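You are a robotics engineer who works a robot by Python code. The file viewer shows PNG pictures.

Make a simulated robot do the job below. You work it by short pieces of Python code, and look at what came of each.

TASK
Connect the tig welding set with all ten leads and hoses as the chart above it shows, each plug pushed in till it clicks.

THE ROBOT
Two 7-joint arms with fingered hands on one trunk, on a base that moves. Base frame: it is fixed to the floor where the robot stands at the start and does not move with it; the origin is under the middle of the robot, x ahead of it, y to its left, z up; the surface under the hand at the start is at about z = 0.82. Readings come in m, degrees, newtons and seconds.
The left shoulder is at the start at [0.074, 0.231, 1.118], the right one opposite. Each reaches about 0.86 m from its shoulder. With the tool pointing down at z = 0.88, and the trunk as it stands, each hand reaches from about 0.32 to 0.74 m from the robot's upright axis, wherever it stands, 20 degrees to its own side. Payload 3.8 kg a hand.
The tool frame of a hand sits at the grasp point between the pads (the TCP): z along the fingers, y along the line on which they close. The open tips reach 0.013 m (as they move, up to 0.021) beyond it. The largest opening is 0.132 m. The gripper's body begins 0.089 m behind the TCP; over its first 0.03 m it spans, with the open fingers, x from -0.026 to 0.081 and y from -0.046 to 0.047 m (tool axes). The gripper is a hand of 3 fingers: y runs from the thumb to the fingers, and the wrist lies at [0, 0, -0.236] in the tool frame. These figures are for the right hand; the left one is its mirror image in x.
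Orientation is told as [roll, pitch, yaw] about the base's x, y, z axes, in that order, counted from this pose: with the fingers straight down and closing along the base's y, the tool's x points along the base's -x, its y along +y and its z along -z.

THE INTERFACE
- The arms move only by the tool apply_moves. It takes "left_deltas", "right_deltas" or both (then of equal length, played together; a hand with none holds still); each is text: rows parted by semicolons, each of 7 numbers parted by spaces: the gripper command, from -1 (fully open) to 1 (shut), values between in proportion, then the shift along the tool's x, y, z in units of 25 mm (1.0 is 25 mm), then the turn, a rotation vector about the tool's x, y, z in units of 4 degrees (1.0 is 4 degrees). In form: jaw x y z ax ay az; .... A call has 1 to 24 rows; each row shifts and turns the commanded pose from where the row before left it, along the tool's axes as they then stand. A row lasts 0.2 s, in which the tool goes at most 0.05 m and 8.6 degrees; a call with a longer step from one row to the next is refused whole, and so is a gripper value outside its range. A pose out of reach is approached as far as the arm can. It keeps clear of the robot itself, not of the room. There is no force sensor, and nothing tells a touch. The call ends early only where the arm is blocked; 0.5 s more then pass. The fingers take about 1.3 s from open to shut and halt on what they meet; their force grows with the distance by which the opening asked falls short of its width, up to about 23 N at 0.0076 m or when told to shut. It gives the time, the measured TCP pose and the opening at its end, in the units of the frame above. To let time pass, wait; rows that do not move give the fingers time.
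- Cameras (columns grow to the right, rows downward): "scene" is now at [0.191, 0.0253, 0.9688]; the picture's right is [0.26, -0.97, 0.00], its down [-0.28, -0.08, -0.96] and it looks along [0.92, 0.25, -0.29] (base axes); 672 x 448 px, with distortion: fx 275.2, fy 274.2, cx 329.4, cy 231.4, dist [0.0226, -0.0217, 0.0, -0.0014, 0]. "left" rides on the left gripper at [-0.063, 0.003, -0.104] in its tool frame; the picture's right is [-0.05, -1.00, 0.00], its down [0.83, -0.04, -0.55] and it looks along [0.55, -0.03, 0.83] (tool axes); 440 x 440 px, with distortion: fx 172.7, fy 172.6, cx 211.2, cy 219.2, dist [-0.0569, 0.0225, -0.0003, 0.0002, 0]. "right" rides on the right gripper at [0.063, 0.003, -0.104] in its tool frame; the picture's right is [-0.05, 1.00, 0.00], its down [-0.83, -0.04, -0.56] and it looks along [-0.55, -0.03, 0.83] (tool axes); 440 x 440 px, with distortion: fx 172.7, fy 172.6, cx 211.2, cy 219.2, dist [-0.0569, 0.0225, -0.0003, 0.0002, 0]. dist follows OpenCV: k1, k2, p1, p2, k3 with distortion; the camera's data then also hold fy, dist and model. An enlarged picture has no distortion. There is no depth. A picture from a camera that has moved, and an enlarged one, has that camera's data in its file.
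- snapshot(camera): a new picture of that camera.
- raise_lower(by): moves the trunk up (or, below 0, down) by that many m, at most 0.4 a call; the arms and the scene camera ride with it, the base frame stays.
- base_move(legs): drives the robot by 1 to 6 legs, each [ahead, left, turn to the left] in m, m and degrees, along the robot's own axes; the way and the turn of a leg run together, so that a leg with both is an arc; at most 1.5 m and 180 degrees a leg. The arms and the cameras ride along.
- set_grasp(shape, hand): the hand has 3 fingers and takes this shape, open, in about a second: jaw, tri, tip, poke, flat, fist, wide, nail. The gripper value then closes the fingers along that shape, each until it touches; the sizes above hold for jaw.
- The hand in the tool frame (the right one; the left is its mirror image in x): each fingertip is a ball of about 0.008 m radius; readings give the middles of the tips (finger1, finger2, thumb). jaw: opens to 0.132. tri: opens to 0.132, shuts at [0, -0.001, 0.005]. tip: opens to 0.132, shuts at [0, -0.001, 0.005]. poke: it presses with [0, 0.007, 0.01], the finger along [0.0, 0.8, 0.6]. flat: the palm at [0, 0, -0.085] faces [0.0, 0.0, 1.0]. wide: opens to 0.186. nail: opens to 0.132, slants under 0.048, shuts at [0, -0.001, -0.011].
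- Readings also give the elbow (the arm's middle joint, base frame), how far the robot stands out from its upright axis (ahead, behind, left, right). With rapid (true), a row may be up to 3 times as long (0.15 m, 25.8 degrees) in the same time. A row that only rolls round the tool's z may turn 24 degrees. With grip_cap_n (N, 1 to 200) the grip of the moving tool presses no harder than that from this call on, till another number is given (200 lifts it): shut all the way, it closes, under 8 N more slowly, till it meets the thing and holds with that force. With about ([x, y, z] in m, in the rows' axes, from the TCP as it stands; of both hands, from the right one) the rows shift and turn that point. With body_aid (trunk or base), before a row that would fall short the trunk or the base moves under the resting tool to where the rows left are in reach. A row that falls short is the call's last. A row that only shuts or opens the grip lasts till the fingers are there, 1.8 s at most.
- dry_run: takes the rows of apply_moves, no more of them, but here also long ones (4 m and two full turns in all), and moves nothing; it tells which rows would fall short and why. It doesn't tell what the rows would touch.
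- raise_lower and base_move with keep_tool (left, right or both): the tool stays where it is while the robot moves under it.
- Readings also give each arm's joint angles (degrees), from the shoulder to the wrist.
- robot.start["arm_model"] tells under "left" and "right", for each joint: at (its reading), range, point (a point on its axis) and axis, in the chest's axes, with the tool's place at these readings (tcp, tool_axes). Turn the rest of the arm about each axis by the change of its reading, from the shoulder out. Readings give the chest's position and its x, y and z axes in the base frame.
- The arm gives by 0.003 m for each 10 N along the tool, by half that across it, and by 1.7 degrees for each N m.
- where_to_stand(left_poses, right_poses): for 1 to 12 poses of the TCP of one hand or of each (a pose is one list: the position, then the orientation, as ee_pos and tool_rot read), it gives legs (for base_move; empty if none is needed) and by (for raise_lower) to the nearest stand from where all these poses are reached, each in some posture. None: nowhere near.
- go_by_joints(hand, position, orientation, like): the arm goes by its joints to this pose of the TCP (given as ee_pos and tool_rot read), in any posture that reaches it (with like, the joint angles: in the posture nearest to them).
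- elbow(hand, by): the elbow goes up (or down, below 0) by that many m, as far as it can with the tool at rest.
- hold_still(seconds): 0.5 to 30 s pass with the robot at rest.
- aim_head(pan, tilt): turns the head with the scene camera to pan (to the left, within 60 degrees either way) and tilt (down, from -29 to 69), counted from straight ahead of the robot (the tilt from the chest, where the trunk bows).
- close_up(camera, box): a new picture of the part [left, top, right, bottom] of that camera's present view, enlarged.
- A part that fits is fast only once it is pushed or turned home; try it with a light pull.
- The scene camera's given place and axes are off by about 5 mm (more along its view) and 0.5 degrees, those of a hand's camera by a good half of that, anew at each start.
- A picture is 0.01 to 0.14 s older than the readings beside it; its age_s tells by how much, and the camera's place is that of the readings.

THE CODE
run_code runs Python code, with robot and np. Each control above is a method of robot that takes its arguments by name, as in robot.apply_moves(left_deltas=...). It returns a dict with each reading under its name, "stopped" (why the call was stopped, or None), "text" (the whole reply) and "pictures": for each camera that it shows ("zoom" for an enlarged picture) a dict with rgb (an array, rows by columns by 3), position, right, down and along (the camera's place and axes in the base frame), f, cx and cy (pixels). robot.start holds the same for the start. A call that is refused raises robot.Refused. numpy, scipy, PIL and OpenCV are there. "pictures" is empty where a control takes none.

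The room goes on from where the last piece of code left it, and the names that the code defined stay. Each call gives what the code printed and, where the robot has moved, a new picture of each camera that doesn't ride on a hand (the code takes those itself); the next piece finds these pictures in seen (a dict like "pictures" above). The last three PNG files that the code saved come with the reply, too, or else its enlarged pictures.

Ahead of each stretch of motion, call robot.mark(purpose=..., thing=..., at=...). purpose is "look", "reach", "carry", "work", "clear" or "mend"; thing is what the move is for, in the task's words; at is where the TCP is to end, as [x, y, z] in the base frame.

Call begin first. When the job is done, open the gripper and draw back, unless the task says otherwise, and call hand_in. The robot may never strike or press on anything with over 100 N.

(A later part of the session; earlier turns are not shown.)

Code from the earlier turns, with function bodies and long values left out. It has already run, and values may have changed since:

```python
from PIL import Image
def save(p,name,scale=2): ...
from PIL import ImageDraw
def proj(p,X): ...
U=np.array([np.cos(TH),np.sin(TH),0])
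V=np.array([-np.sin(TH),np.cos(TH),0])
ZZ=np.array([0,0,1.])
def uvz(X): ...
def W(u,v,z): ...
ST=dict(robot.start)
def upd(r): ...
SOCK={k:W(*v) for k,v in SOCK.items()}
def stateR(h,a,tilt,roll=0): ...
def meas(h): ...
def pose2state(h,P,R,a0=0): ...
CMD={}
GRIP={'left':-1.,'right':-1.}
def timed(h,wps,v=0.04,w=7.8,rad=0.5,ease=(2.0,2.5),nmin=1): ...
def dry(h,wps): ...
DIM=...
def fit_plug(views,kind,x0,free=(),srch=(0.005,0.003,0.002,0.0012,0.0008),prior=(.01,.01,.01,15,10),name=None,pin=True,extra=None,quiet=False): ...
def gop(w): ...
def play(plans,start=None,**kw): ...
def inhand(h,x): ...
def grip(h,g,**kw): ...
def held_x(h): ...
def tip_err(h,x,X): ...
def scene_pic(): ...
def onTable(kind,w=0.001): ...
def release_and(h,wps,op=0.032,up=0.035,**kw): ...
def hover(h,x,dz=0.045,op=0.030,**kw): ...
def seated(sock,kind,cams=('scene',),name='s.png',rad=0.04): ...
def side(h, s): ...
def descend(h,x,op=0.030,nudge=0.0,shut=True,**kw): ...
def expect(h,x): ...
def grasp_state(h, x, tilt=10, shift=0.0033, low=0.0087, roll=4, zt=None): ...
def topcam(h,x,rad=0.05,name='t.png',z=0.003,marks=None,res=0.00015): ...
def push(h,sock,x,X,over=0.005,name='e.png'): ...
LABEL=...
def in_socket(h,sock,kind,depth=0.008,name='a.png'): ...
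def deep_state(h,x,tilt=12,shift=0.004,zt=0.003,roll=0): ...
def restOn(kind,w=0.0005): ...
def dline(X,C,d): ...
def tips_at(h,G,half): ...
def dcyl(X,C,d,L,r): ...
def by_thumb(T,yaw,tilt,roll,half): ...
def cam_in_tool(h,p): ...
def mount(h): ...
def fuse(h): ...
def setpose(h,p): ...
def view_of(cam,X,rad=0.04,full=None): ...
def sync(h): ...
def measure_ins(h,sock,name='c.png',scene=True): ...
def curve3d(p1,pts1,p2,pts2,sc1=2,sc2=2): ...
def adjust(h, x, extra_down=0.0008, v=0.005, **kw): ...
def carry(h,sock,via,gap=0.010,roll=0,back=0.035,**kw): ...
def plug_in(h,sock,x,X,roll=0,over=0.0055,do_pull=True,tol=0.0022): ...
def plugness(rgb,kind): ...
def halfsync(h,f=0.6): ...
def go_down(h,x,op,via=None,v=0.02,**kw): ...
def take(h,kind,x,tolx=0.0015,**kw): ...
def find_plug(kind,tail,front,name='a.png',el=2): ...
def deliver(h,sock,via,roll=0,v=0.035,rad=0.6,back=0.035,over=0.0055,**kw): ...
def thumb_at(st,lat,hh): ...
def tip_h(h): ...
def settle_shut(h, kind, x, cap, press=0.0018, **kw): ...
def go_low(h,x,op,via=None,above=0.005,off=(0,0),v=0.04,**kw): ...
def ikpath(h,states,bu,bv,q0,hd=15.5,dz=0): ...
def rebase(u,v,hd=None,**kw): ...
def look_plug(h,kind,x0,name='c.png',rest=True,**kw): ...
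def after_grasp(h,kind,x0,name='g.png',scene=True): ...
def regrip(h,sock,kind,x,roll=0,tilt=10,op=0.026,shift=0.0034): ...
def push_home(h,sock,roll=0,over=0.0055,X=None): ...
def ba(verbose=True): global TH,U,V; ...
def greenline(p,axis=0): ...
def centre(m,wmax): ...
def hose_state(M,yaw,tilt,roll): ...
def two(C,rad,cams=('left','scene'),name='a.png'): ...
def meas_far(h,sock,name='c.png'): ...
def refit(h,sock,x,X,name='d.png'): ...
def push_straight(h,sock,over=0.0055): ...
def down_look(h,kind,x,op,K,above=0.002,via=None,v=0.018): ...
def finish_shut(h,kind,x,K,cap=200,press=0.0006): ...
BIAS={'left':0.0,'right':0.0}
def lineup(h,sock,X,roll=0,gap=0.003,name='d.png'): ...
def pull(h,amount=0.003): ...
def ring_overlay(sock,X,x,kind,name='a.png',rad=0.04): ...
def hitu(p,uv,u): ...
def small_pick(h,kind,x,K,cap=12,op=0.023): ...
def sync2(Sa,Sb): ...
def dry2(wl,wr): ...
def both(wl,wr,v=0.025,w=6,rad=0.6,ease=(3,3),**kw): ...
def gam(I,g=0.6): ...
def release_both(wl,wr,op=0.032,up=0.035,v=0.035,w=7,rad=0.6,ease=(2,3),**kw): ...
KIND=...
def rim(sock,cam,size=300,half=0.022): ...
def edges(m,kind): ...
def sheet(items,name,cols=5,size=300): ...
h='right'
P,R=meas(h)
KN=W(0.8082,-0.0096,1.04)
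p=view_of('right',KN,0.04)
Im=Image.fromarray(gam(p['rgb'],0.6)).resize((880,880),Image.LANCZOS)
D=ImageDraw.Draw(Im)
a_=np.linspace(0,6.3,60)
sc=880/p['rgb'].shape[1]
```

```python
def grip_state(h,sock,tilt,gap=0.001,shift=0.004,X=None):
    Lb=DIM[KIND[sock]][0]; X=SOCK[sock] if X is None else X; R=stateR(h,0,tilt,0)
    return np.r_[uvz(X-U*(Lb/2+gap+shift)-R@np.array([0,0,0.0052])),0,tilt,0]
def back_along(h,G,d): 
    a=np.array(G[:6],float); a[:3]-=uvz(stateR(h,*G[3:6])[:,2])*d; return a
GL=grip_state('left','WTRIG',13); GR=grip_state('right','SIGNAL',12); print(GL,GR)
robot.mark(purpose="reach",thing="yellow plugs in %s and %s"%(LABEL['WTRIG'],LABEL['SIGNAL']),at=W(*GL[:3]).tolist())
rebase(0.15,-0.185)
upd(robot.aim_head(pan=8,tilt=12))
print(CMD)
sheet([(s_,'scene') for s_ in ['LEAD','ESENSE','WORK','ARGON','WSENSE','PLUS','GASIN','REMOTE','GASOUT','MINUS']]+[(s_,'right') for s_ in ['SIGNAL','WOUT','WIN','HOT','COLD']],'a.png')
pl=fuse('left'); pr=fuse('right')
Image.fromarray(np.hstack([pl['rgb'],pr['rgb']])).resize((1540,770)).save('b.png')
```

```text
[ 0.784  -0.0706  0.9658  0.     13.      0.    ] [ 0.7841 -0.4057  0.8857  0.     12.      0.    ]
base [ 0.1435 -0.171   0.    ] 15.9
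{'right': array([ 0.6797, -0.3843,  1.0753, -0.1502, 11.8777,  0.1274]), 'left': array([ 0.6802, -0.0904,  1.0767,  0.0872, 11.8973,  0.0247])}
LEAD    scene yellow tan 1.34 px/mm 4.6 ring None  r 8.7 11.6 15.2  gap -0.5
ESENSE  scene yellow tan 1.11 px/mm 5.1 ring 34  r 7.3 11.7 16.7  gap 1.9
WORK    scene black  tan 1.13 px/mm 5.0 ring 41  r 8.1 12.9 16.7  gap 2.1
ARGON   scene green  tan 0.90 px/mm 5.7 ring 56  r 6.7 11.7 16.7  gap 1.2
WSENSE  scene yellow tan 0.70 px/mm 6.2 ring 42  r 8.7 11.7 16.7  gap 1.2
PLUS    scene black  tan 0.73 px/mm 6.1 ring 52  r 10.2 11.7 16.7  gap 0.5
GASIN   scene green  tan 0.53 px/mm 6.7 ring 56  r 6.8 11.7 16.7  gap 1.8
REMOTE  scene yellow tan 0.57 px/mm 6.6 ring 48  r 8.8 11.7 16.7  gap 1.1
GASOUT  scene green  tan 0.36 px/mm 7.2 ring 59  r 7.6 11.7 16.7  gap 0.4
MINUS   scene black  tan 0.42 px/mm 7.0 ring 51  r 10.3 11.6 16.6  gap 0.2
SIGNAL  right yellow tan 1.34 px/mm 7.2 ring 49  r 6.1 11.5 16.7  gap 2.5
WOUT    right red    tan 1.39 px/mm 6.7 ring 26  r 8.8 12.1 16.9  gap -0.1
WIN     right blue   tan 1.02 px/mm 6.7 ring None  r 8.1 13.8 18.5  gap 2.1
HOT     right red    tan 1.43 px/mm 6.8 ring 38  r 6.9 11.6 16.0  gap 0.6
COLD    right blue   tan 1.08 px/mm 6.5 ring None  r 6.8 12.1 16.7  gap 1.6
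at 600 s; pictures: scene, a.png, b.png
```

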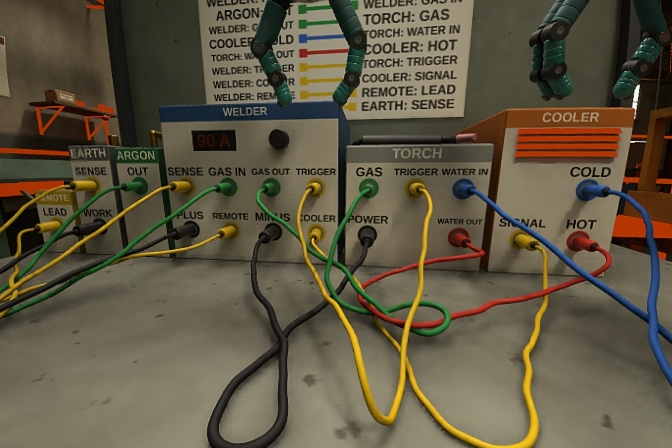

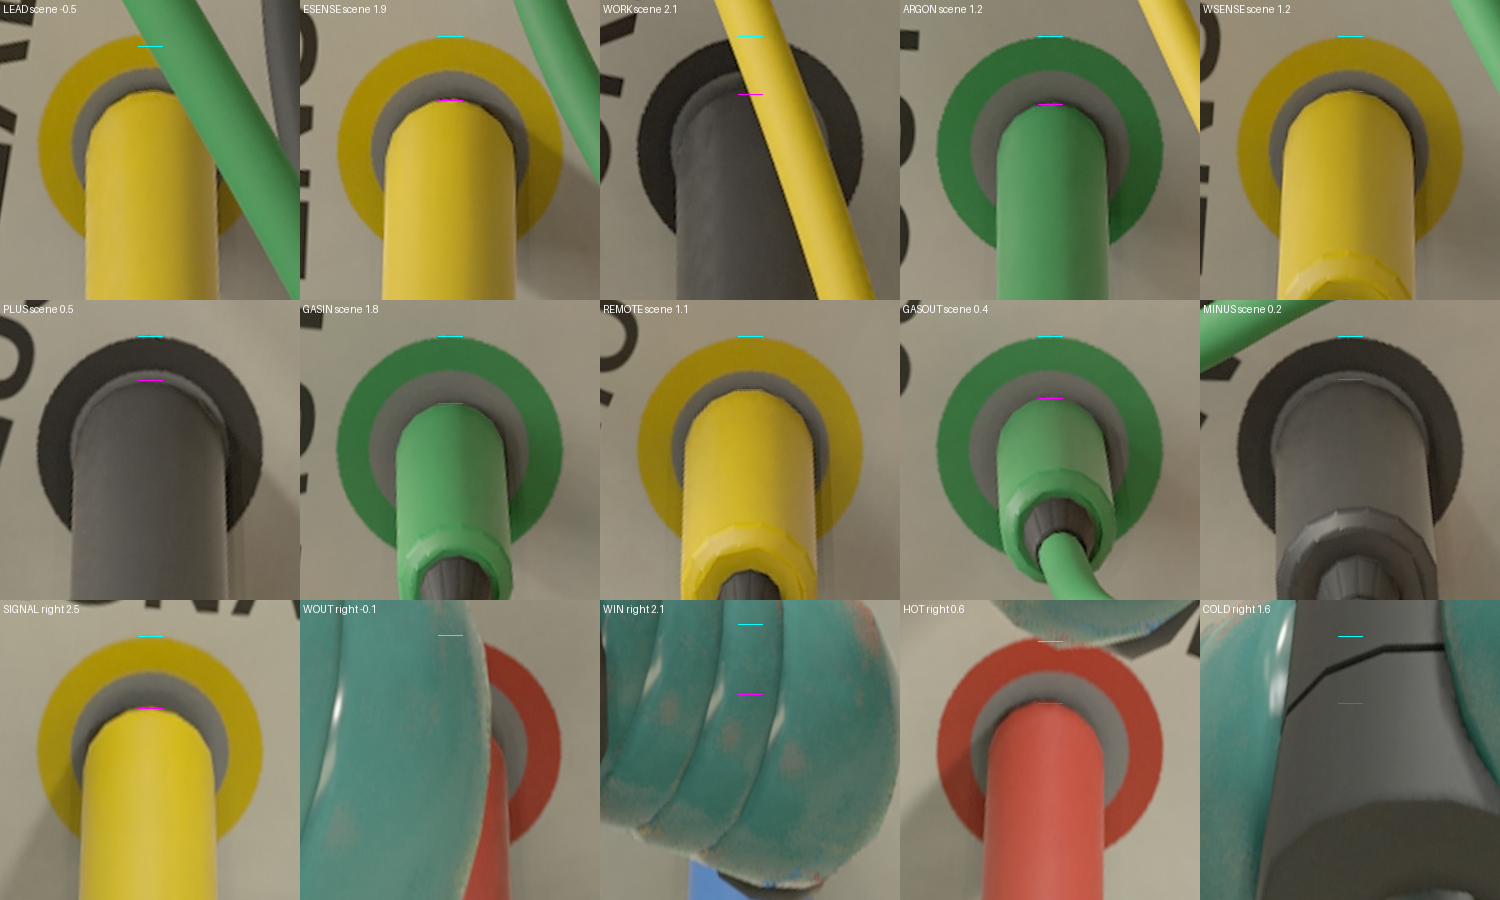

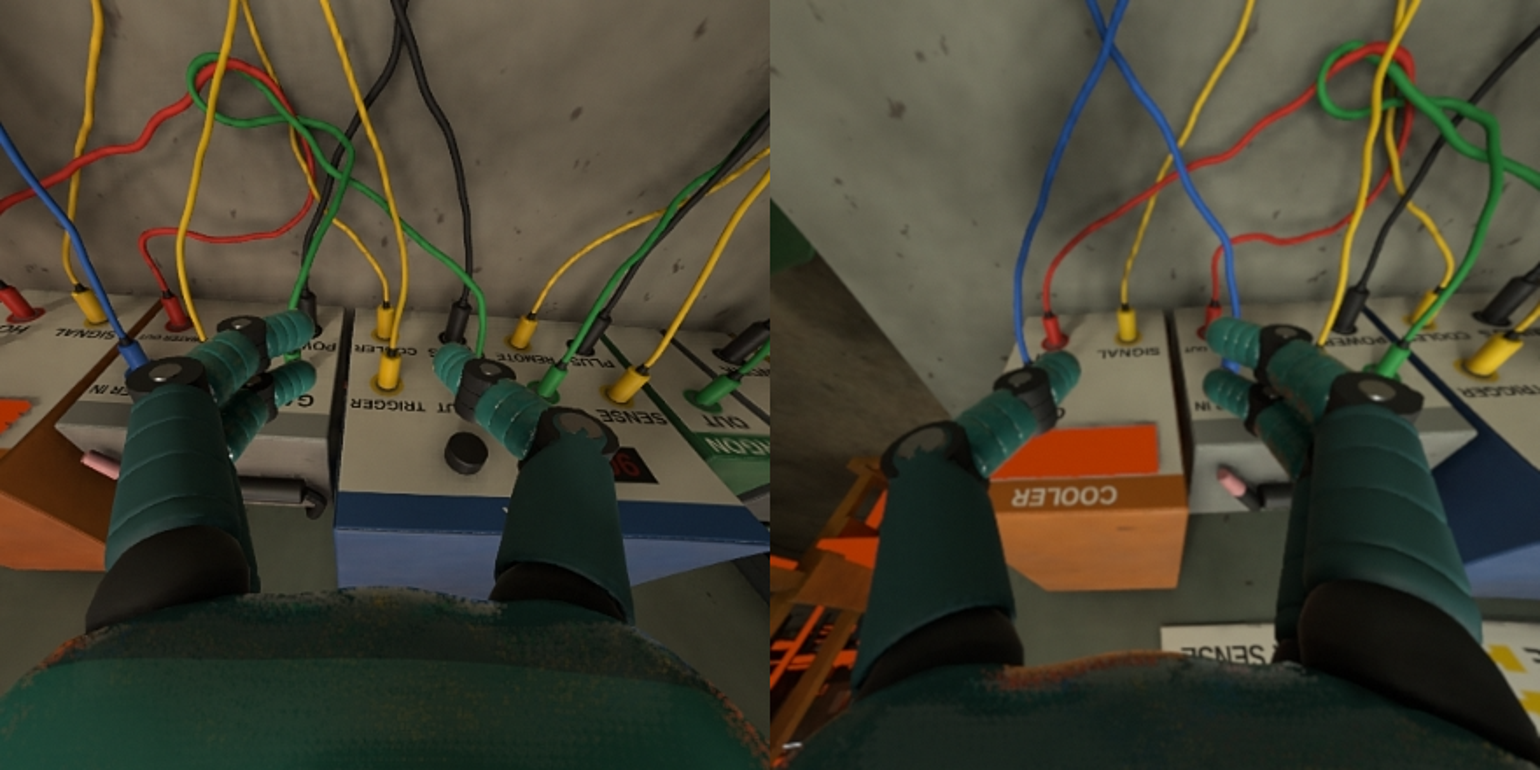

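```python
g=gop(0.032)
wl=[list(back_along('left',GL,0.075)+[-0.008,0,0,0,0,0])+[g],list(back_along('left',GL,0.035))+[g],list(GL)+[g]]
wr=[list(back_along('right',GR,0.12)+[-0.008,0,0,0,0,0])+[g],list(back_along('right',GR,0.04))+[g],list(GR)+[g]]
dry2(wl,wr)
robot.mark(purpose="reach",thing="yellow plugs in %s and %s"%(LABEL['WTRIG'],LABEL['SIGNAL']),at=W(*GL[:3]).tolist())
both(wl,wr,v=0.022,w=5,ease=(2,4))
def sock_fix(h,sock,name):
    kind=KIND[sock]; Lb=DIM[kind][0]; x0=np.r_[uvz(SOCK[sock]-U*(Lb/2+0.001)),0,0]
    x,_=fit_plug([view_of(h,W(*x0[:3]),0.04)],kind,x0,name=name,pin=False,prior=(.002,.003,.0008,2,2),srch=(0.004,0.002,0.0012,0.0008))
    c,d=inhand(h,x); print(sock,'in tool',(c*1000).round(1),d.round(3)); return x
xl=sock_fix('left','WTRIG','a.png'); xr=sock_fix('right','SIGNAL','b.png')
Image.fromarray(np.hstack([np.array(Image.open(n).convert('RGB').resize((600,600))) for n in ('a.png','b.png')])).save('b.png')
sheet([('WTRIG','left'),('SIGNAL','right')],'a.png',cols=2)
```

```text
every row is in reach
left fingertips at the last pose, as now bent (base frame): [[0.771, 0.117, 0.958], [0.793, 0.123, 0.964], [0.763, 0.184, 0.962]]
right fingertips at the last pose, as now bent (base frame): [[0.848, -0.142, 0.878], [0.87, -0.134, 0.883], [0.877, -0.202, 0.882]]
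left t 602.8 uvz [ 0.7839 -0.0721  0.9665] err mm [-0.1 -1.6  0.7] rot err [0.2 0.4 0. ] open 0.0323 q [118.8, 47.6, -76.0, 74.6, 89.4, -87.3, -36.3]
right t 602.8 uvz [ 0.7854 -0.4081  0.8864] err mm [ 1.3 -2.3  0.7] rot err [ 0.1  0.2 -0.2] open 0.0315 q [107.1, 62.8, -77.2, 81.0, 88.0, -78.0, -47.0]
yellow uvz [ 0.7891 -0.0703  0.9605] yaw,el [-0.3  1.1] n [64] inl 0.98 offs [[0.0, -0.0]] dim 
WTRIG in tool [ 4.  -1.9  7.2] [0.979 0.006 0.202]
yellow uvz [ 0.7908 -0.4051  0.8805] yaw,el [0.1 0.8] n [61] inl 0.87 offs [[0.0, 0.0]] dim 
SIGNAL in tool [-4.4  3.4  6.7] [-0.981  0.004  0.192]
WTRIG   left  yellow tan 0.90 px/mm 7.3 ring 48  r 7.1 12.0 16.8  gap 2.8
SIGNAL  right yellow tan 0.88 px/mm 7.3 ring 40  r 7.1 11.3 16.5  gap 2.5
at 603 s; pictures: scene, b.png, a.png
```

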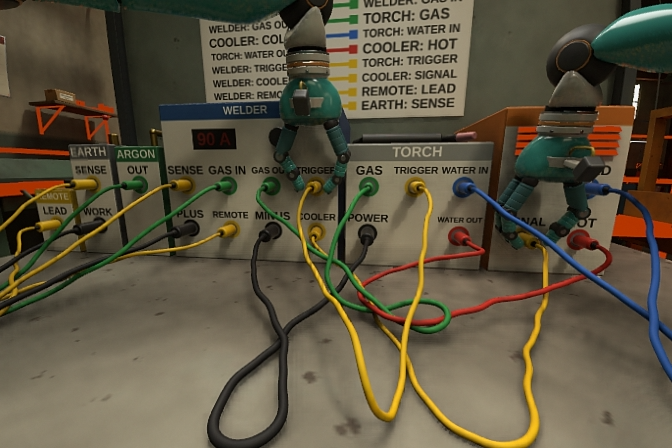

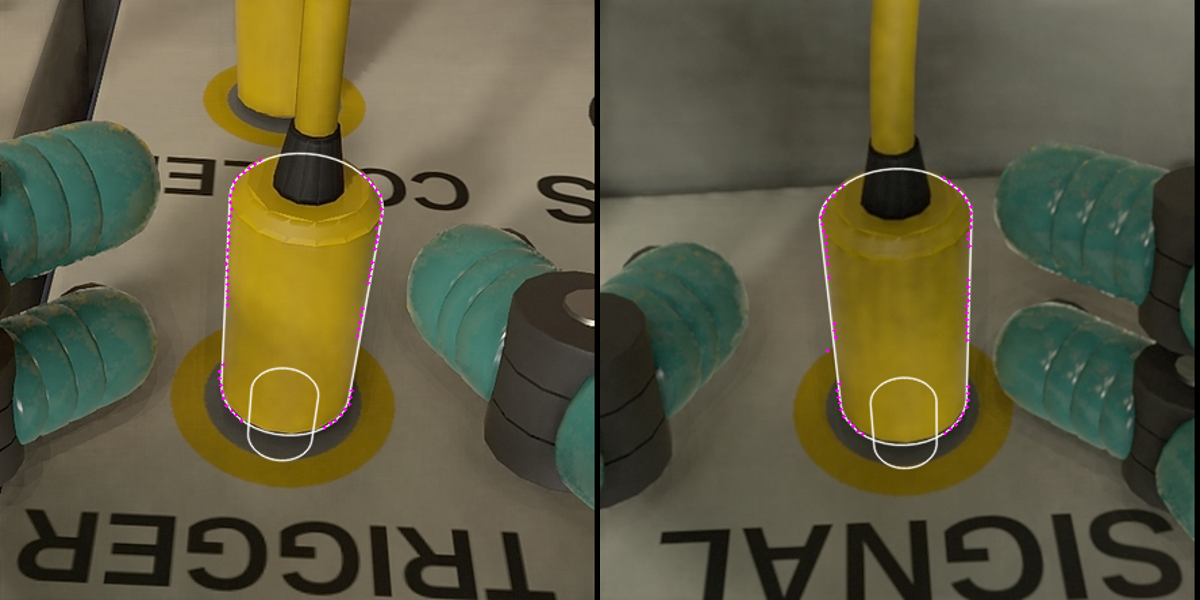

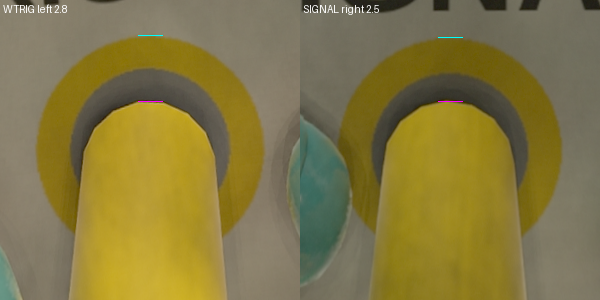

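```python
def shut_press(plan,push=0.0085):
    S={}
    for h,(sock,x,tilt) in plan.items():
        R=stateR(h,0,tilt,0); T=np.r_[uvz(W(*x[:3])-U*0.004-R@np.array([0,0,0.0058])),0,tilt,0]
        now=pose2state(h,*meas(h),a0=0); d=T-now; print(h,'to go',(d[:3]*1000).round(1),d[3:].round(1)); assert np.abs(d[:3]).max()<0.007
        b=CMD[h]+d*[1,1,1,0,0,0]; r=timed(h,[b],v=0.003,w=3,ease=(1,1),nmin=3)
        S[h]=np.r_[r,[np.r_[b,1.0]]]
    n=max(len(v) for v in S.values()); S={h:np.r_[np.repeat(v[:1],n-len(v),0),v] for h,v in S.items()}
    play(S,grip_cap_n=200)
    for h in plan: print(h,ST[h+'_fingertips'])
    if any(ST[h+'_opening']<2*DIM[KIND[plan[h][0]]][1]-0.008 for h in plan): print('POOR GRIP'); return
    for h in plan: fuse(h); BIAS[h]=uvz(meas(h)[0])[0]-CMD[h][0]
    h0=list(plan)[0]; robot.mark(purpose="work",thing=' and '.join('%s plug into %s'%(KIND[p[0]],LABEL[p[0]]) for p in plan.values()),at=W(*(CMD[h0][:3]+[0.002,0,0])).tolist())
    play({h:timed(h,[CMD[h]+[push,0,0,0,0,0]],v=0.003,ease=(1,1)) for h in plan})
    for h in plan: print(h,ST[h+'_fingertips'])
    sheet([(p[0],h) for h,p in plan.items()],'a.png',cols=2)
shut_press({'left':('WTRIG',xl,13),'right':('SIGNAL',xr,12)})
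```

```text
left to go [ 0.2  2.  -0.5] [-0.   0.3 -0.1]
right to go [0.5 3.4 0.1] [ 0.2  0.1 -0.1]
left t 605.1 uvz [ 0.7822 -0.0702  0.9658] err mm [-2.  -1.6  0.5] rot err [0.1 0.2 0.2] open 0.0144 q [118.6, 48.0, -75.9, 75.0, 89.3, -87.2, -36.3]
right t 605.1 uvz [ 0.7858 -0.4056  0.8856] err mm [ 1.2 -3.3 -0.1] rot err [ 0.1  0.2 -0.2] open 0.014 q [107.1, 62.3, -77.2, 80.9, 87.8, -78.0, -46.4]
left [[-0.0112, 0.0169, 0.0049], [0.0121, 0.0149, 0.0049], [0.0006, -0.0141, 0.004]]
right [[0.0119, 0.0145, 0.0053], [-0.012, 0.0138, 0.0053], [-0.0004, -0.0153, 0.0032]]
left t 606.2 uvz [ 0.7853 -0.0691  0.9652] err mm [-7.4 -0.5 -0.1] rot err [ 0.1  0.7 -0.2] open 0.0144 q [118.5, 47.1, -75.9, 72.7, 89.6, -87.5, -38.0]
right t 606.2 uvz [ 0.7878 -0.4039  0.8863] err mm [-5.4 -1.5  0.6] rot err [ 0.1  0.4 -0.2] open 0.0145 q [107.2, 61.1, -77.1, 78.8, 88.1, -78.5, -47.6]
left [[-0.0112, 0.0169, 0.0049], [0.0121, 0.0149, 0.0049], [0.0006, -0.0141, 0.004]]
right [[0.0119, 0.0145, 0.0053], [-0.012, 0.0138, 0.0053], [-0.0001, -0.0154, 0.0032]]
WTRIG   left  yellow tan 0.90 px/mm 7.2 ring 30  r 8.8 12.0 16.9  gap 1.0
SIGNAL  right yellow tan 0.91 px/mm 7.3 ring 28  r 8.4 11.2 16.4  gap 0.9
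at 606 s; pictures: scene, a.png
```

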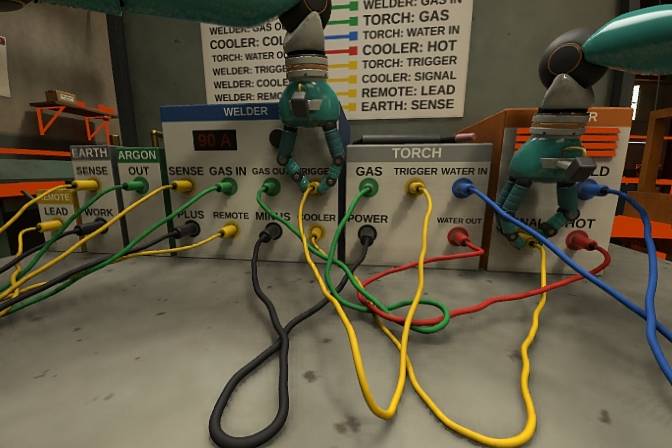

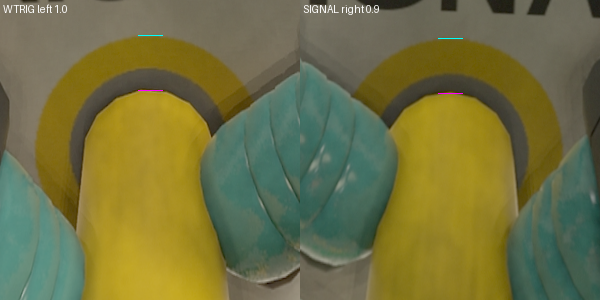

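```python
def pull_both(hs,amount=0.0025):
    u0={h:uvz(meas(h)[0])[0] for h in hs}
    play({h:timed(h,[CMD[h]+[u0[h]-CMD[h][0]-0.0005-max(BIAS[h],0)-amount,0,0,0,0,0]],v=0.004,ease=(1,1)) for h in hs})
    print('came back mm',{h:round((u0[h]-uvz(meas(h)[0])[0])*1000,1) for h in hs})
pull_both(['left','right'])
sheet([('WTRIG','left'),('SIGNAL','right')],'a.png',cols=2)
```

```text
left t 607.5 uvz [ 0.7851 -0.0694  0.9646] err mm [ 2.8 -0.8 -0.7] rot err [ 0. -0. -0.] open 0.0143 q [118.4, 48.1, -75.6, 75.2, 89.0, -87.2, -36.3]
right t 607.5 uvz [ 0.7868 -0.4048  0.8853] err mm [ 2.4 -2.4 -0.4] rot err [ 0.2 -0.  -0.3] open 0.0145 q [107.0, 62.1, -76.9, 80.8, 87.6, -78.2, -46.3]
came back mm {'left': np.float64(0.2), 'right': np.float64(0.6)}
WTRIG   left  yellow tan 0.88 px/mm 7.3 ring 32  r 8.6 12.0 16.8  gap 1.1
SIGNAL  right yellow tan 0.88 px/mm 7.3 ring None  r 8.9 12.0 17.3  gap 1.3
at 607 s; pictures: scene, a.png
```

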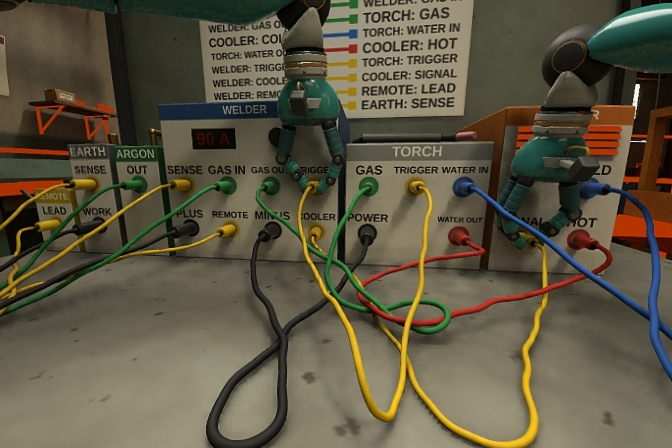

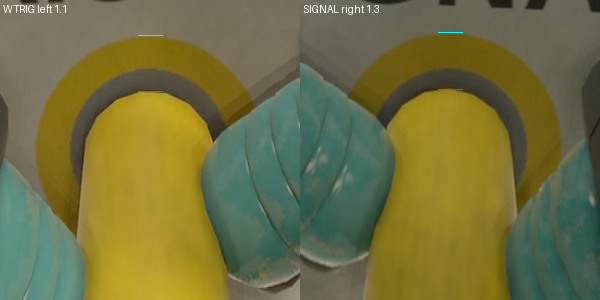

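```python
g=gop(0.035)
GL=grip_state('left','WCOOL',22,gap=0.002)+[0,0.001,0,0,0,0]; GR=grip_state('right','WOUT',22,gap=0.0016,shift=0.003)+[0,0.002,0,0,0,0]
cl=CMD['left'].copy(); cr=CMD['right'].copy()
wl=[list(back_along('left',GL,0.05))+[g],list(GL)+[g]]
wr=[list(back_along('right',cr,0.05))+[g],[0.748,-0.395,1.015,0,18,0,g],list(back_along('right',GR,0.14))+[g],list(back_along('right',GR,0.05))+[g],list(GR)+[g]]
dry('left',wl); dry('right',wr)
robot.mark(purpose="reach",thing="plugs in %s and %s"%(LABEL['WCOOL'],LABEL['WOUT']),at=W(*GL[:3]).tolist())
GRIP['left']=g; GRIP['right']=g
SR=timed('right',wr,0.022,5,0.45,(2,4)); SL=timed('left',wl,0.022,5,0.6,(3,4),nmin=len(SR)//2)
play({'left':np.r_[[np.r_[cl,g]],SL],'right':np.r_[[np.r_[cr,g]],SR]})
xl=sock_fix('left','WCOOL','a.png'); xr=sock_fix('right','WOUT','b.png')
Image.fromarray(np.hstack([np.array(Image.open(n).convert('RGB').resize((600,600))) for n in ('a.png','b.png')])).save('b.png')
sheet([('WCOOL','left'),('WOUT','right')],'a.png',cols=2)
a=view_of('scene',SOCK['WCOOL']+0.04*ZZ-0.04*U,0.09); b=view_of('scene',SOCK['WOUT']+0.04*ZZ-0.04*U,0.09)
Image.fromarray(gam(np.hstack([a['rgb'],b['rgb']]),0.7)).save('c.png')
```

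```text
every row is in reach
left fingertips at the last pose, as now bent (base frame): [[0.763, 0.133, 0.877], [0.784, 0.14, 0.886], [0.765, 0.164, 0.882]]
every row is in reach
right fingertips at the last pose, as now bent (base frame): [[0.825, -0.067, 0.877], [0.846, -0.061, 0.886], [0.843, -0.093, 0.884]]
left t 612.6 uvz [ 0.7797 -0.0713  0.8847] err mm [-2.6 -1.8 -0.7] rot err [ 0.1  0.1 -0.1] open 0.0345 q [110.8, 50.9, -79.8, 89.1, 75.0, -75.2, -24.1]
right t 612.6 uvz [ 0.7842 -0.311   0.8862] err mm [-0.5 -2.3  0.8] rot err [-0.  -0.  -0.3] open 0.0344 q [109.1, 55.4, -78.8, 90.4, 75.3, -74.2, -27.5]
yellow uvz [ 0.7879 -0.0717  0.8802] yaw,el [2.9 0.2] n [54] inl 0.87 offs [[0.0, -0.0]] dim 
WCOOL in tool [5.5 0.8 7.5] [ 0.928 -0.051  0.37 ]
red uvz [ 0.7917 -0.3105  0.8805] yaw,el [0.6 1. ] n [83] inl 0.95 offs [[0.0, 0.0]] dim 
WOUT in tool [-4.9 -0.   8.5] [-0.934  0.014  0.358]
WCOOL   left  yellow tan 0.65 px/mm 7.2 ring 46  r 7.8 11.7 16.8  gap 2.7
WOUT    right red    tan 0.64 px/mm 7.3 ring 47  r 6.8 11.5 16.5  gap 2.3
at 613 s; pictures: scene, b.png, a.png, c.png
```

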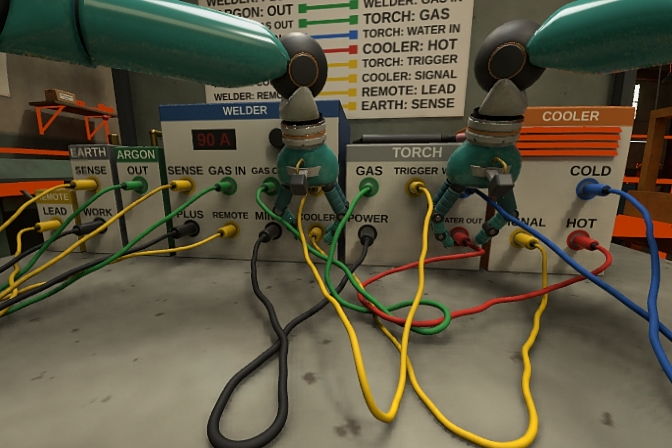

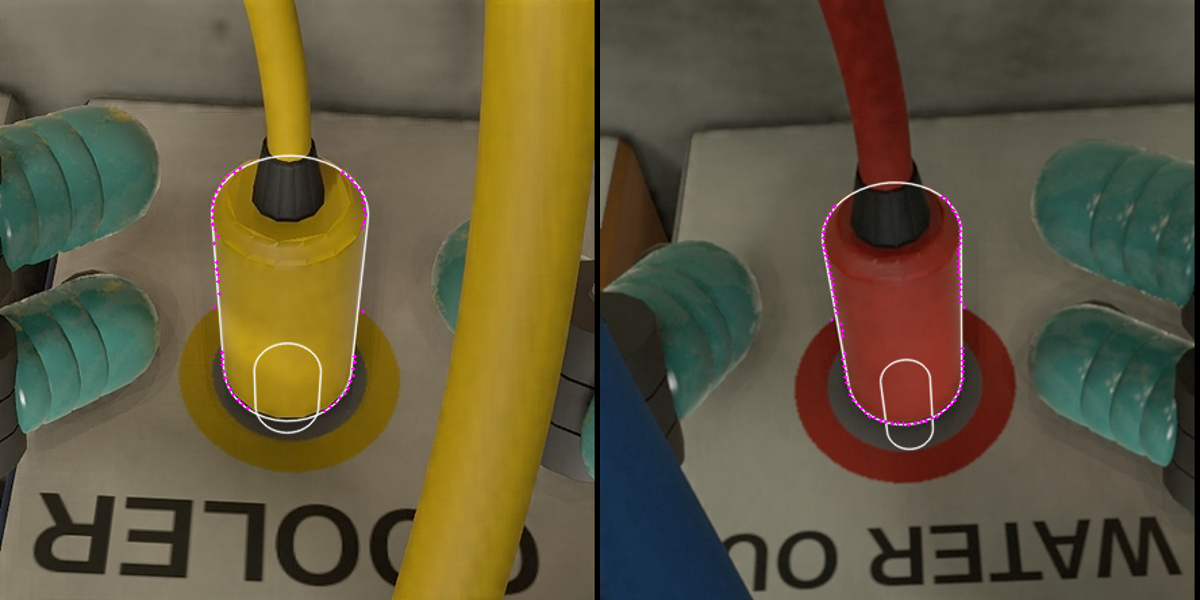

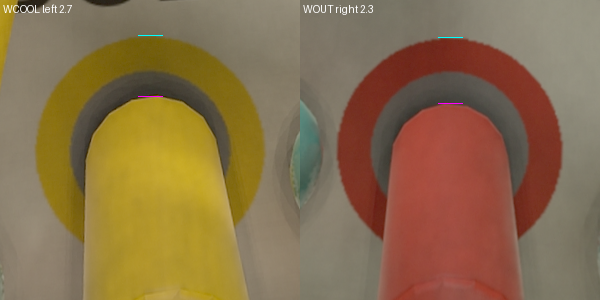

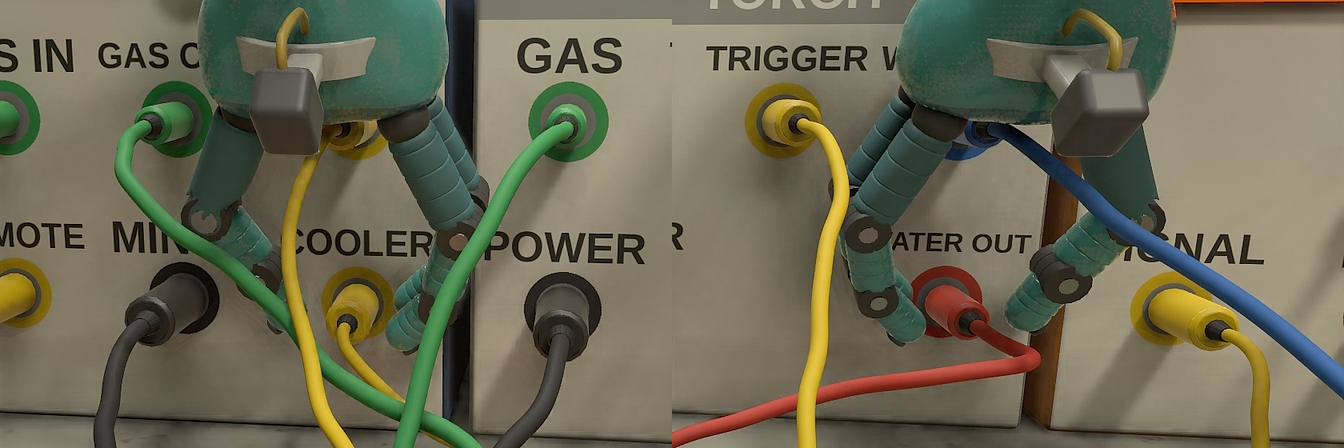

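```python
shut_press({'left':('WCOOL',xl,22),'right':('WOUT',xr,22)},push=0.009)
```

```text
left to go [ 1.7 -0.8  0.5] [ 0.   0.1 -0. ]
right to go [ 1.6 -0.1 -0.7] [ 0.2 -0.   0. ]
left t 615.6 uvz [ 0.7843 -0.0712  0.8858] err mm [ 0.3 -0.9 -0.1] rot err [ 0.1 -0.   0. ] open 0.0132 q [110.8, 50.6, -79.8, 88.3, 75.0, -75.1, -24.5]
right t 615.6 uvz [ 0.7871 -0.3112  0.8848] err mm [ 0.9 -2.5  0.1] rot err [-0.1 -0.1 -0.2] open 0.0128 q [109.0, 55.1, -78.8, 89.8, 75.2, -74.0, -27.7]
left [[-0.0118, 0.0156, 0.005], [0.0113, 0.0139, 0.0049], [-0.0005, -0.0136, 0.004]]
right [[0.0119, 0.014, 0.0048], [-0.0113, 0.0129, 0.0042], [-0.0004, -0.0135, 0.0028]]
left t 616.6 uvz [ 0.7863 -0.0712  0.8864] err mm [-6.7 -0.9  0.5] rot err [0.2 0.4 0.1] open 0.0137 q [110.8, 49.9, -79.6, 86.5, 75.6, -75.3, -25.9]
right t 616.6 uvz [ 0.7886 -0.311   0.8857] err mm [-6.6 -2.3  1. ] rot err [-0.1  0.4 -0.3] open 0.0129 q [109.9, 54.3, -80.0, 87.9, 76.5, -73.5, -28.8]
left [[-0.0118, 0.0156, 0.005], [0.0113, 0.0139, 0.0049], [-0.0005, -0.0136, 0.004]]
right [[0.0119, 0.014, 0.0048], [-0.0113, 0.0129, 0.0042], [-0.0004, -0.0135, 0.0028]]
WCOOL   left  yellow tan 0.70 px/mm 7.3 ring None  r 8.7 11.7 16.8  gap 1.2
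WOUT    right red    tan 0.66 px/mm 7.2 ring None  r 8.6 12.2 17.2  gap 0.5
at 617 s; pictures: scene, a.png
```

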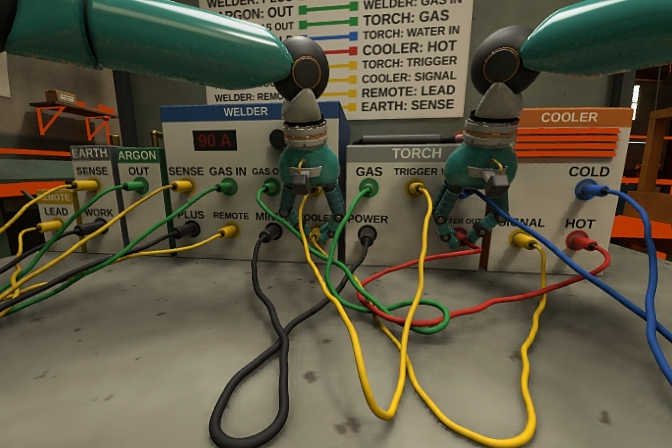

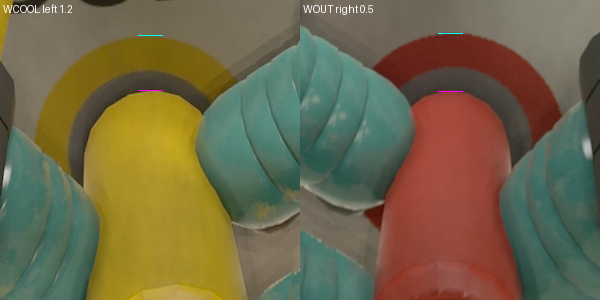

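```python
pull_both(['left','right'])
sheet([('WCOOL','left'),('WOUT','right')],'a.png',cols=2)
GE=grip_state('left','ESENSE',15,gap=0.0006)
cl=CMD['left'].copy()
wl=[list(back_along('left',cl,0.06)),list(back_along('left',cl,0.15)),[0.69,0.12,1.06,0,18,0],[0.72,0.34,1.06,0,15,0],list(back_along('left',GE,0.04)),list(GE),list(GE+[0.009,0,0,0,0,0])]
dry('left',wl)
```

```text
left t 617.6 uvz [ 0.7836 -0.071   0.8861] err mm [ 1.  -0.7  0.2] rot err [ 0.2 -0.2  0.2] open 0.0136 q [111.5, 50.8, -80.8, 88.5, 75.3, -74.5, -24.1]
right t 617.6 uvz [ 0.7886 -0.3091  0.8848] err mm [ 3.5 -0.4  0.1] rot err [ 0.1 -0.  -0.3] open 0.0129 q [109.8, 55.1, -79.9, 89.7, 75.7, -73.5, -27.6]
came back mm {'left': np.float64(2.1), 'right': np.float64(-0.3)}
WCOOL   left  yellow tan 0.67 px/mm 7.3 ring None  r 8.4 11.3 16.4  gap 1.3
WOUT    right red    tan 0.65 px/mm 7.2 ring None  r 8.1 11.7 16.7  gap 0.7
every row is in reach
left fingertips at the last pose, as now bent (base frame): [[0.654, 0.554, 0.956], [0.675, 0.562, 0.962], [0.656, 0.586, 0.96]]
at 618 s; pictures: scene, a.png
```

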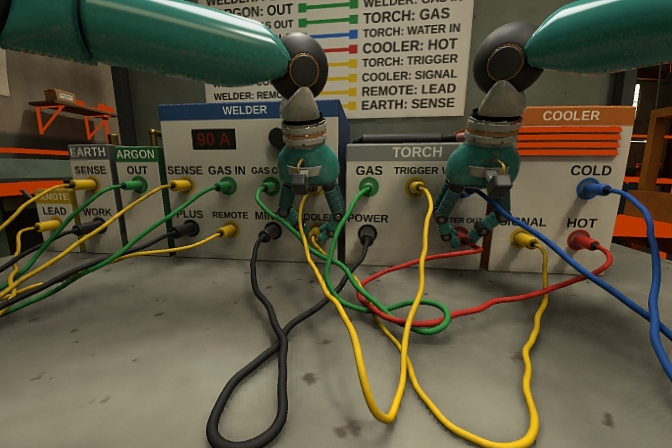

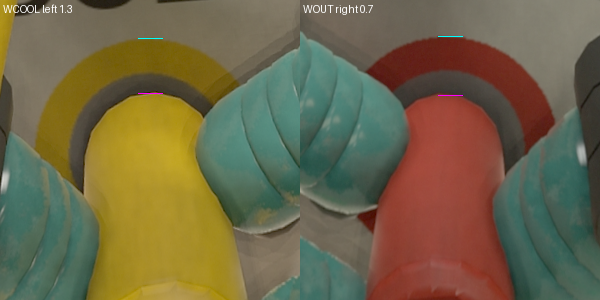

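```python
g=gop(0.035); cl=CMD['left'].copy(); cr=CMD['right'].copy()
wl=[list(back_along('left',cl,0.06))+[g],list(back_along('left',cl,0.16))+[g],[0.69,0.12,1.06,0,18,0,g],[0.735,0.355,1.06,0,15,0,g],list(back_along('left',GE,0.04))+[g],list(GE)+[g]]
wr=[list(back_along('right',cr,0.06))+[g],list(back_along('right',cr,0.16))+[g],[0.60,-0.36,1.07,0,16,0,gop(0.07)]]
robot.mark(purpose="reach",thing="yellow plug in %s"%LABEL['ESENSE'],at=W(*GE[:3]).tolist())
GRIP['left']=g; GRIP['right']=g
SL=timed('left',wl,0.03,5,0.45,(3,5)); SR=timed('right',wr,0.03,5,0.45,(3,4))
play({'left':np.r_[[np.r_[cl,g]],SL],'right':np.r_[[np.r_[cr,g]],SR]})
xl=sock_fix('left','ESENSE','b.png')
sheet([('ESENSE','left')],'a.png',cols=1)
```

```text
left t 625.5 uvz [0.784  0.3651 0.9662] err mm [-0.2  0.1  0.4] rot err [ 0.1 -0.1  0. ] open 0.0345 q [105.7, 80.2, -74.2, 50.1, 98.6, -81.3, -95.2]
right t 625.5 uvz [ 0.598  -0.3609  1.0715] err mm [-2.  -0.9  1.5] rot err [ 0.1 -0.2  0. ] open 0.0692 q [126.0, 78.6, -66.2, 119.6, 103.9, -96.3, -18.6]
yellow uvz [0.7909 0.3666 0.9606] yaw,el [-0.8  0.2] n [58] inl 0.95 offs [[0.0, 0.0]] dim 
ESENSE in tool [ 4.4 -0.8  6.5] [0.966 0.014 0.257]
ESENSE  left  yellow tan 0.84 px/mm 7.3 ring 44  r 8.2 11.6 16.7  gap 1.6
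at 625 s; pictures: scene, b.png, a.png
```

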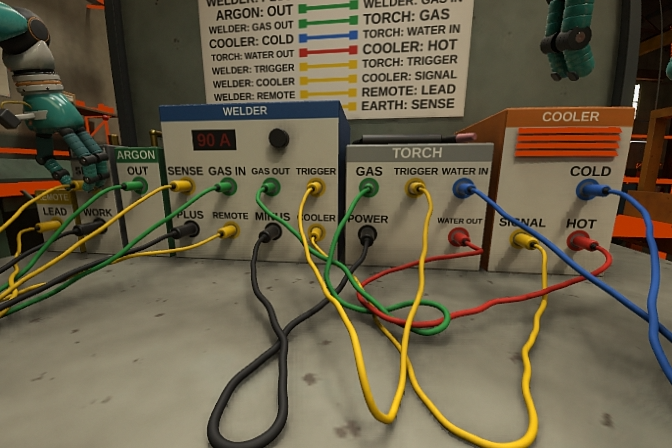

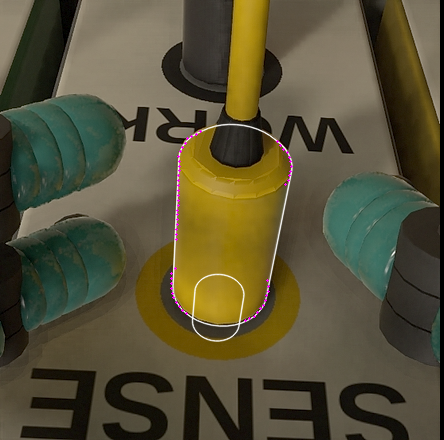

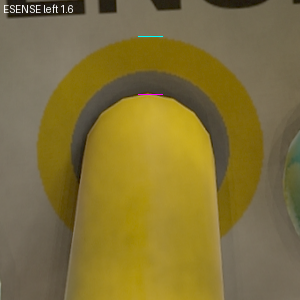

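```python
shut_press({'left':('ESENSE',xl,15)},push=0.008)
```

```text
left to go [0.4 0.8 0.4] [ 0.  -0.1 -0.1]
left t 627.3 uvz [0.7826 0.3646 0.966 ] err mm [-2.1 -1.2 -0.2] rot err [ 0.1 -0.1  0. ] open 0.0149 q [105.6, 80.5, -74.2, 50.5, 98.6, -81.3, -95.1]
left [[-0.012, 0.0154, 0.005], [0.0109, 0.0159, 0.0043], [0.0007, -0.0164, 0.004]]
left t 628.3 uvz [0.7844 0.3648 0.9663] err mm [-8.3 -1.   0.1] rot err [-0.1  0.6 -0.1] open 0.0135 q [106.1, 78.3, -74.2, 46.3, 98.3, -82.5, -97.0]
left [[-0.012, 0.0154, 0.005], [0.0109, 0.0159, 0.0043], [-0.0003, -0.0139, 0.0045]]
ESENSE  left  yellow tan 0.85 px/mm 7.4 ring None  r 8.2 11.4 16.5  gap 1.3
at 628 s; pictures: scene, a.png
```

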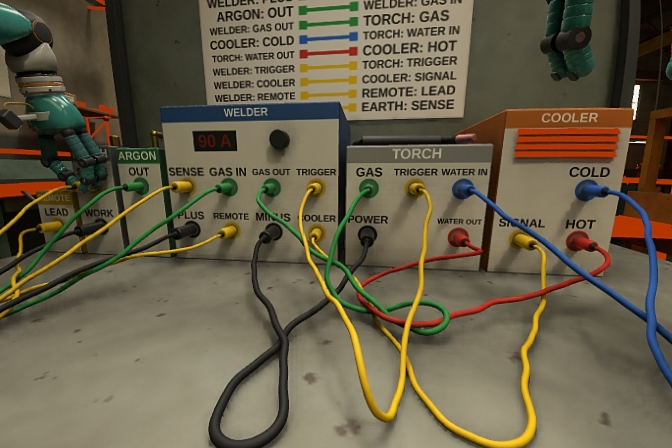

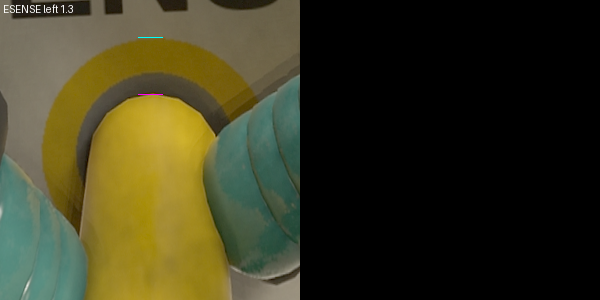

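```python
pull_both(['left'],0.002)
sheet([('ESENSE','left')],'b.png',cols=1)
robot.mark(purpose="clear",thing="yellow plug in %s"%LABEL['ESENSE'],at=W(0.58,0.14,1.08).tolist())
release_and('left',[[0.725,0.345,1.06,0,15,0,gop(0.04)],[0.58,0.14,1.08,0,16,0,gop(0.07)]],op=0.035,v=0.032,ease=(2,4))
order=['LEAD','ESENSE','WORK','ARGON','WSENSE','PLUS','GASIN','REMOTE','GASOUT','MINUS','WTRIG','WCOOL','GAS','POWER','TTRIG','WIN','WOUT','SIGNAL','COLD','HOT']
sheet([(s_,'left') for s_ in order[:12]]+[(s_,'right') for s_ in order[10:]],'a.png',cols=6,size=250)
save(scene_pic(),'c.png',2)
```

```text
left t 629.2 uvz [0.7835 0.3667 0.9656] err mm [ 1.5  0.9 -0.6] rot err [ 0.  -0.1  0.1] open 0.0135 q [105.4, 80.5, -73.7, 50.3, 98.4, -81.4, -95.2]
came back mm {'left': np.float64(1.0)}
ESENSE  left  yellow tan 0.83 px/mm 7.2 ring None  r 7.9 11.2 16.3  gap 1.4
left t 633.7 uvz [0.5787 0.14   1.08  ] err mm [-1.3 -0.   0. ] rot err [-0.1  0.1  0.3] open 0.0686 q [116.3, 100.7, -59.5, 121.2, 107.3, -96.0, -38.4]
LEAD    left  yellow tan 1.37 px/mm 4.7 ring 38  r 8.2 11.7 16.7  gap 1.0
ESENSE  left  yellow tan 0.97 px/mm 5.6 ring None  r 10.2 11.3 15.7  gap -1.8
WORK    left  black  tan 1.15 px/mm 5.3 ring None  r 5.4 12.7 16.4  gap 4.1
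ARGON   left  green  tan 0.76 px/mm 6.4 ring 58  r 6.8 11.7 16.7  gap 1.3
WSENSE  left  yellow tan 0.65 px/mm 6.7 ring 51  r 9.0 12.0 16.8  gap 0.8
PLUS    left  black  tan 0.90 px/mm 6.0 ring 33  r 10.4 11.7 16.7  gap 0.1
GASIN   left  green  tan 0.66 px/mm 6.7 ring 53  r 7.0 11.9 16.8  gap 1.4
REMOTE  left  yellow tan 0.91 px/mm 6.0 ring 40  r 8.7 11.7 16.7  gap 0.9
GASOUT  left  green  tan 0.75 px/mm 6.4 ring 35  r 6.6 11.9 16.7  gap 1.7
MINUS   left  black  tan 0.98 px/mm 5.7 ring None  r 5.2 12.2 18.0  gap 6.7
WTRIG   left  yellow tan 0.91 px/mm 5.4 ring None  r 10.1 11.7 16.2  gap -1.2
WCOOL   left  yellow tan 1.10 px/mm 5.4 ring None  r 9.8 12.6 16.2  gap -0.7
WTRIG   right yellow tan 1.16 px/mm 4.1 ring None  r 11.7 12.6 16.2  gap -2.3
WCOOL   right yellow tan 1.33 px/mm 4.5 ring None  r 7.7 11.4 17.2  gap 1.7
GAS     right green  tan 0.92 px/mm 5.4 ring None  r 5.1 9.9 15.6  gap 1.7
POWER   right black  tan 1.12 px/mm 5.6 ring None  r 10.4 13.7 17.3  gap 0.7
TTRIG   right yellow tan 0.76 px/mm 6.4 ring 35  r 8.6 11.6 16.6  gap 1.1
WIN     right blue   tan 0.66 px/mm 7.0 ring 56  r 7.4 11.7 16.7  gap 1.6
WOUT    right red    tan 0.92 px/mm 6.4 ring 37  r 7.4 11.7 16.7  gap 1.2
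SIGNAL  right yellow tan 0.92 px/mm 6.4 ring 48  r 8.2 11.5 16.7  gap 1.4
COLD    right blue   tan 0.78 px/mm 6.6 ring 37  r 7.6 11.7 16.7  gap 1.2
HOT     right red    tan 1.01 px/mm 6.1 ring None  r 6.2 13.0 17.0  gap 2.5
at 634 s; pictures: scene, b.png, a.png, c.png
```

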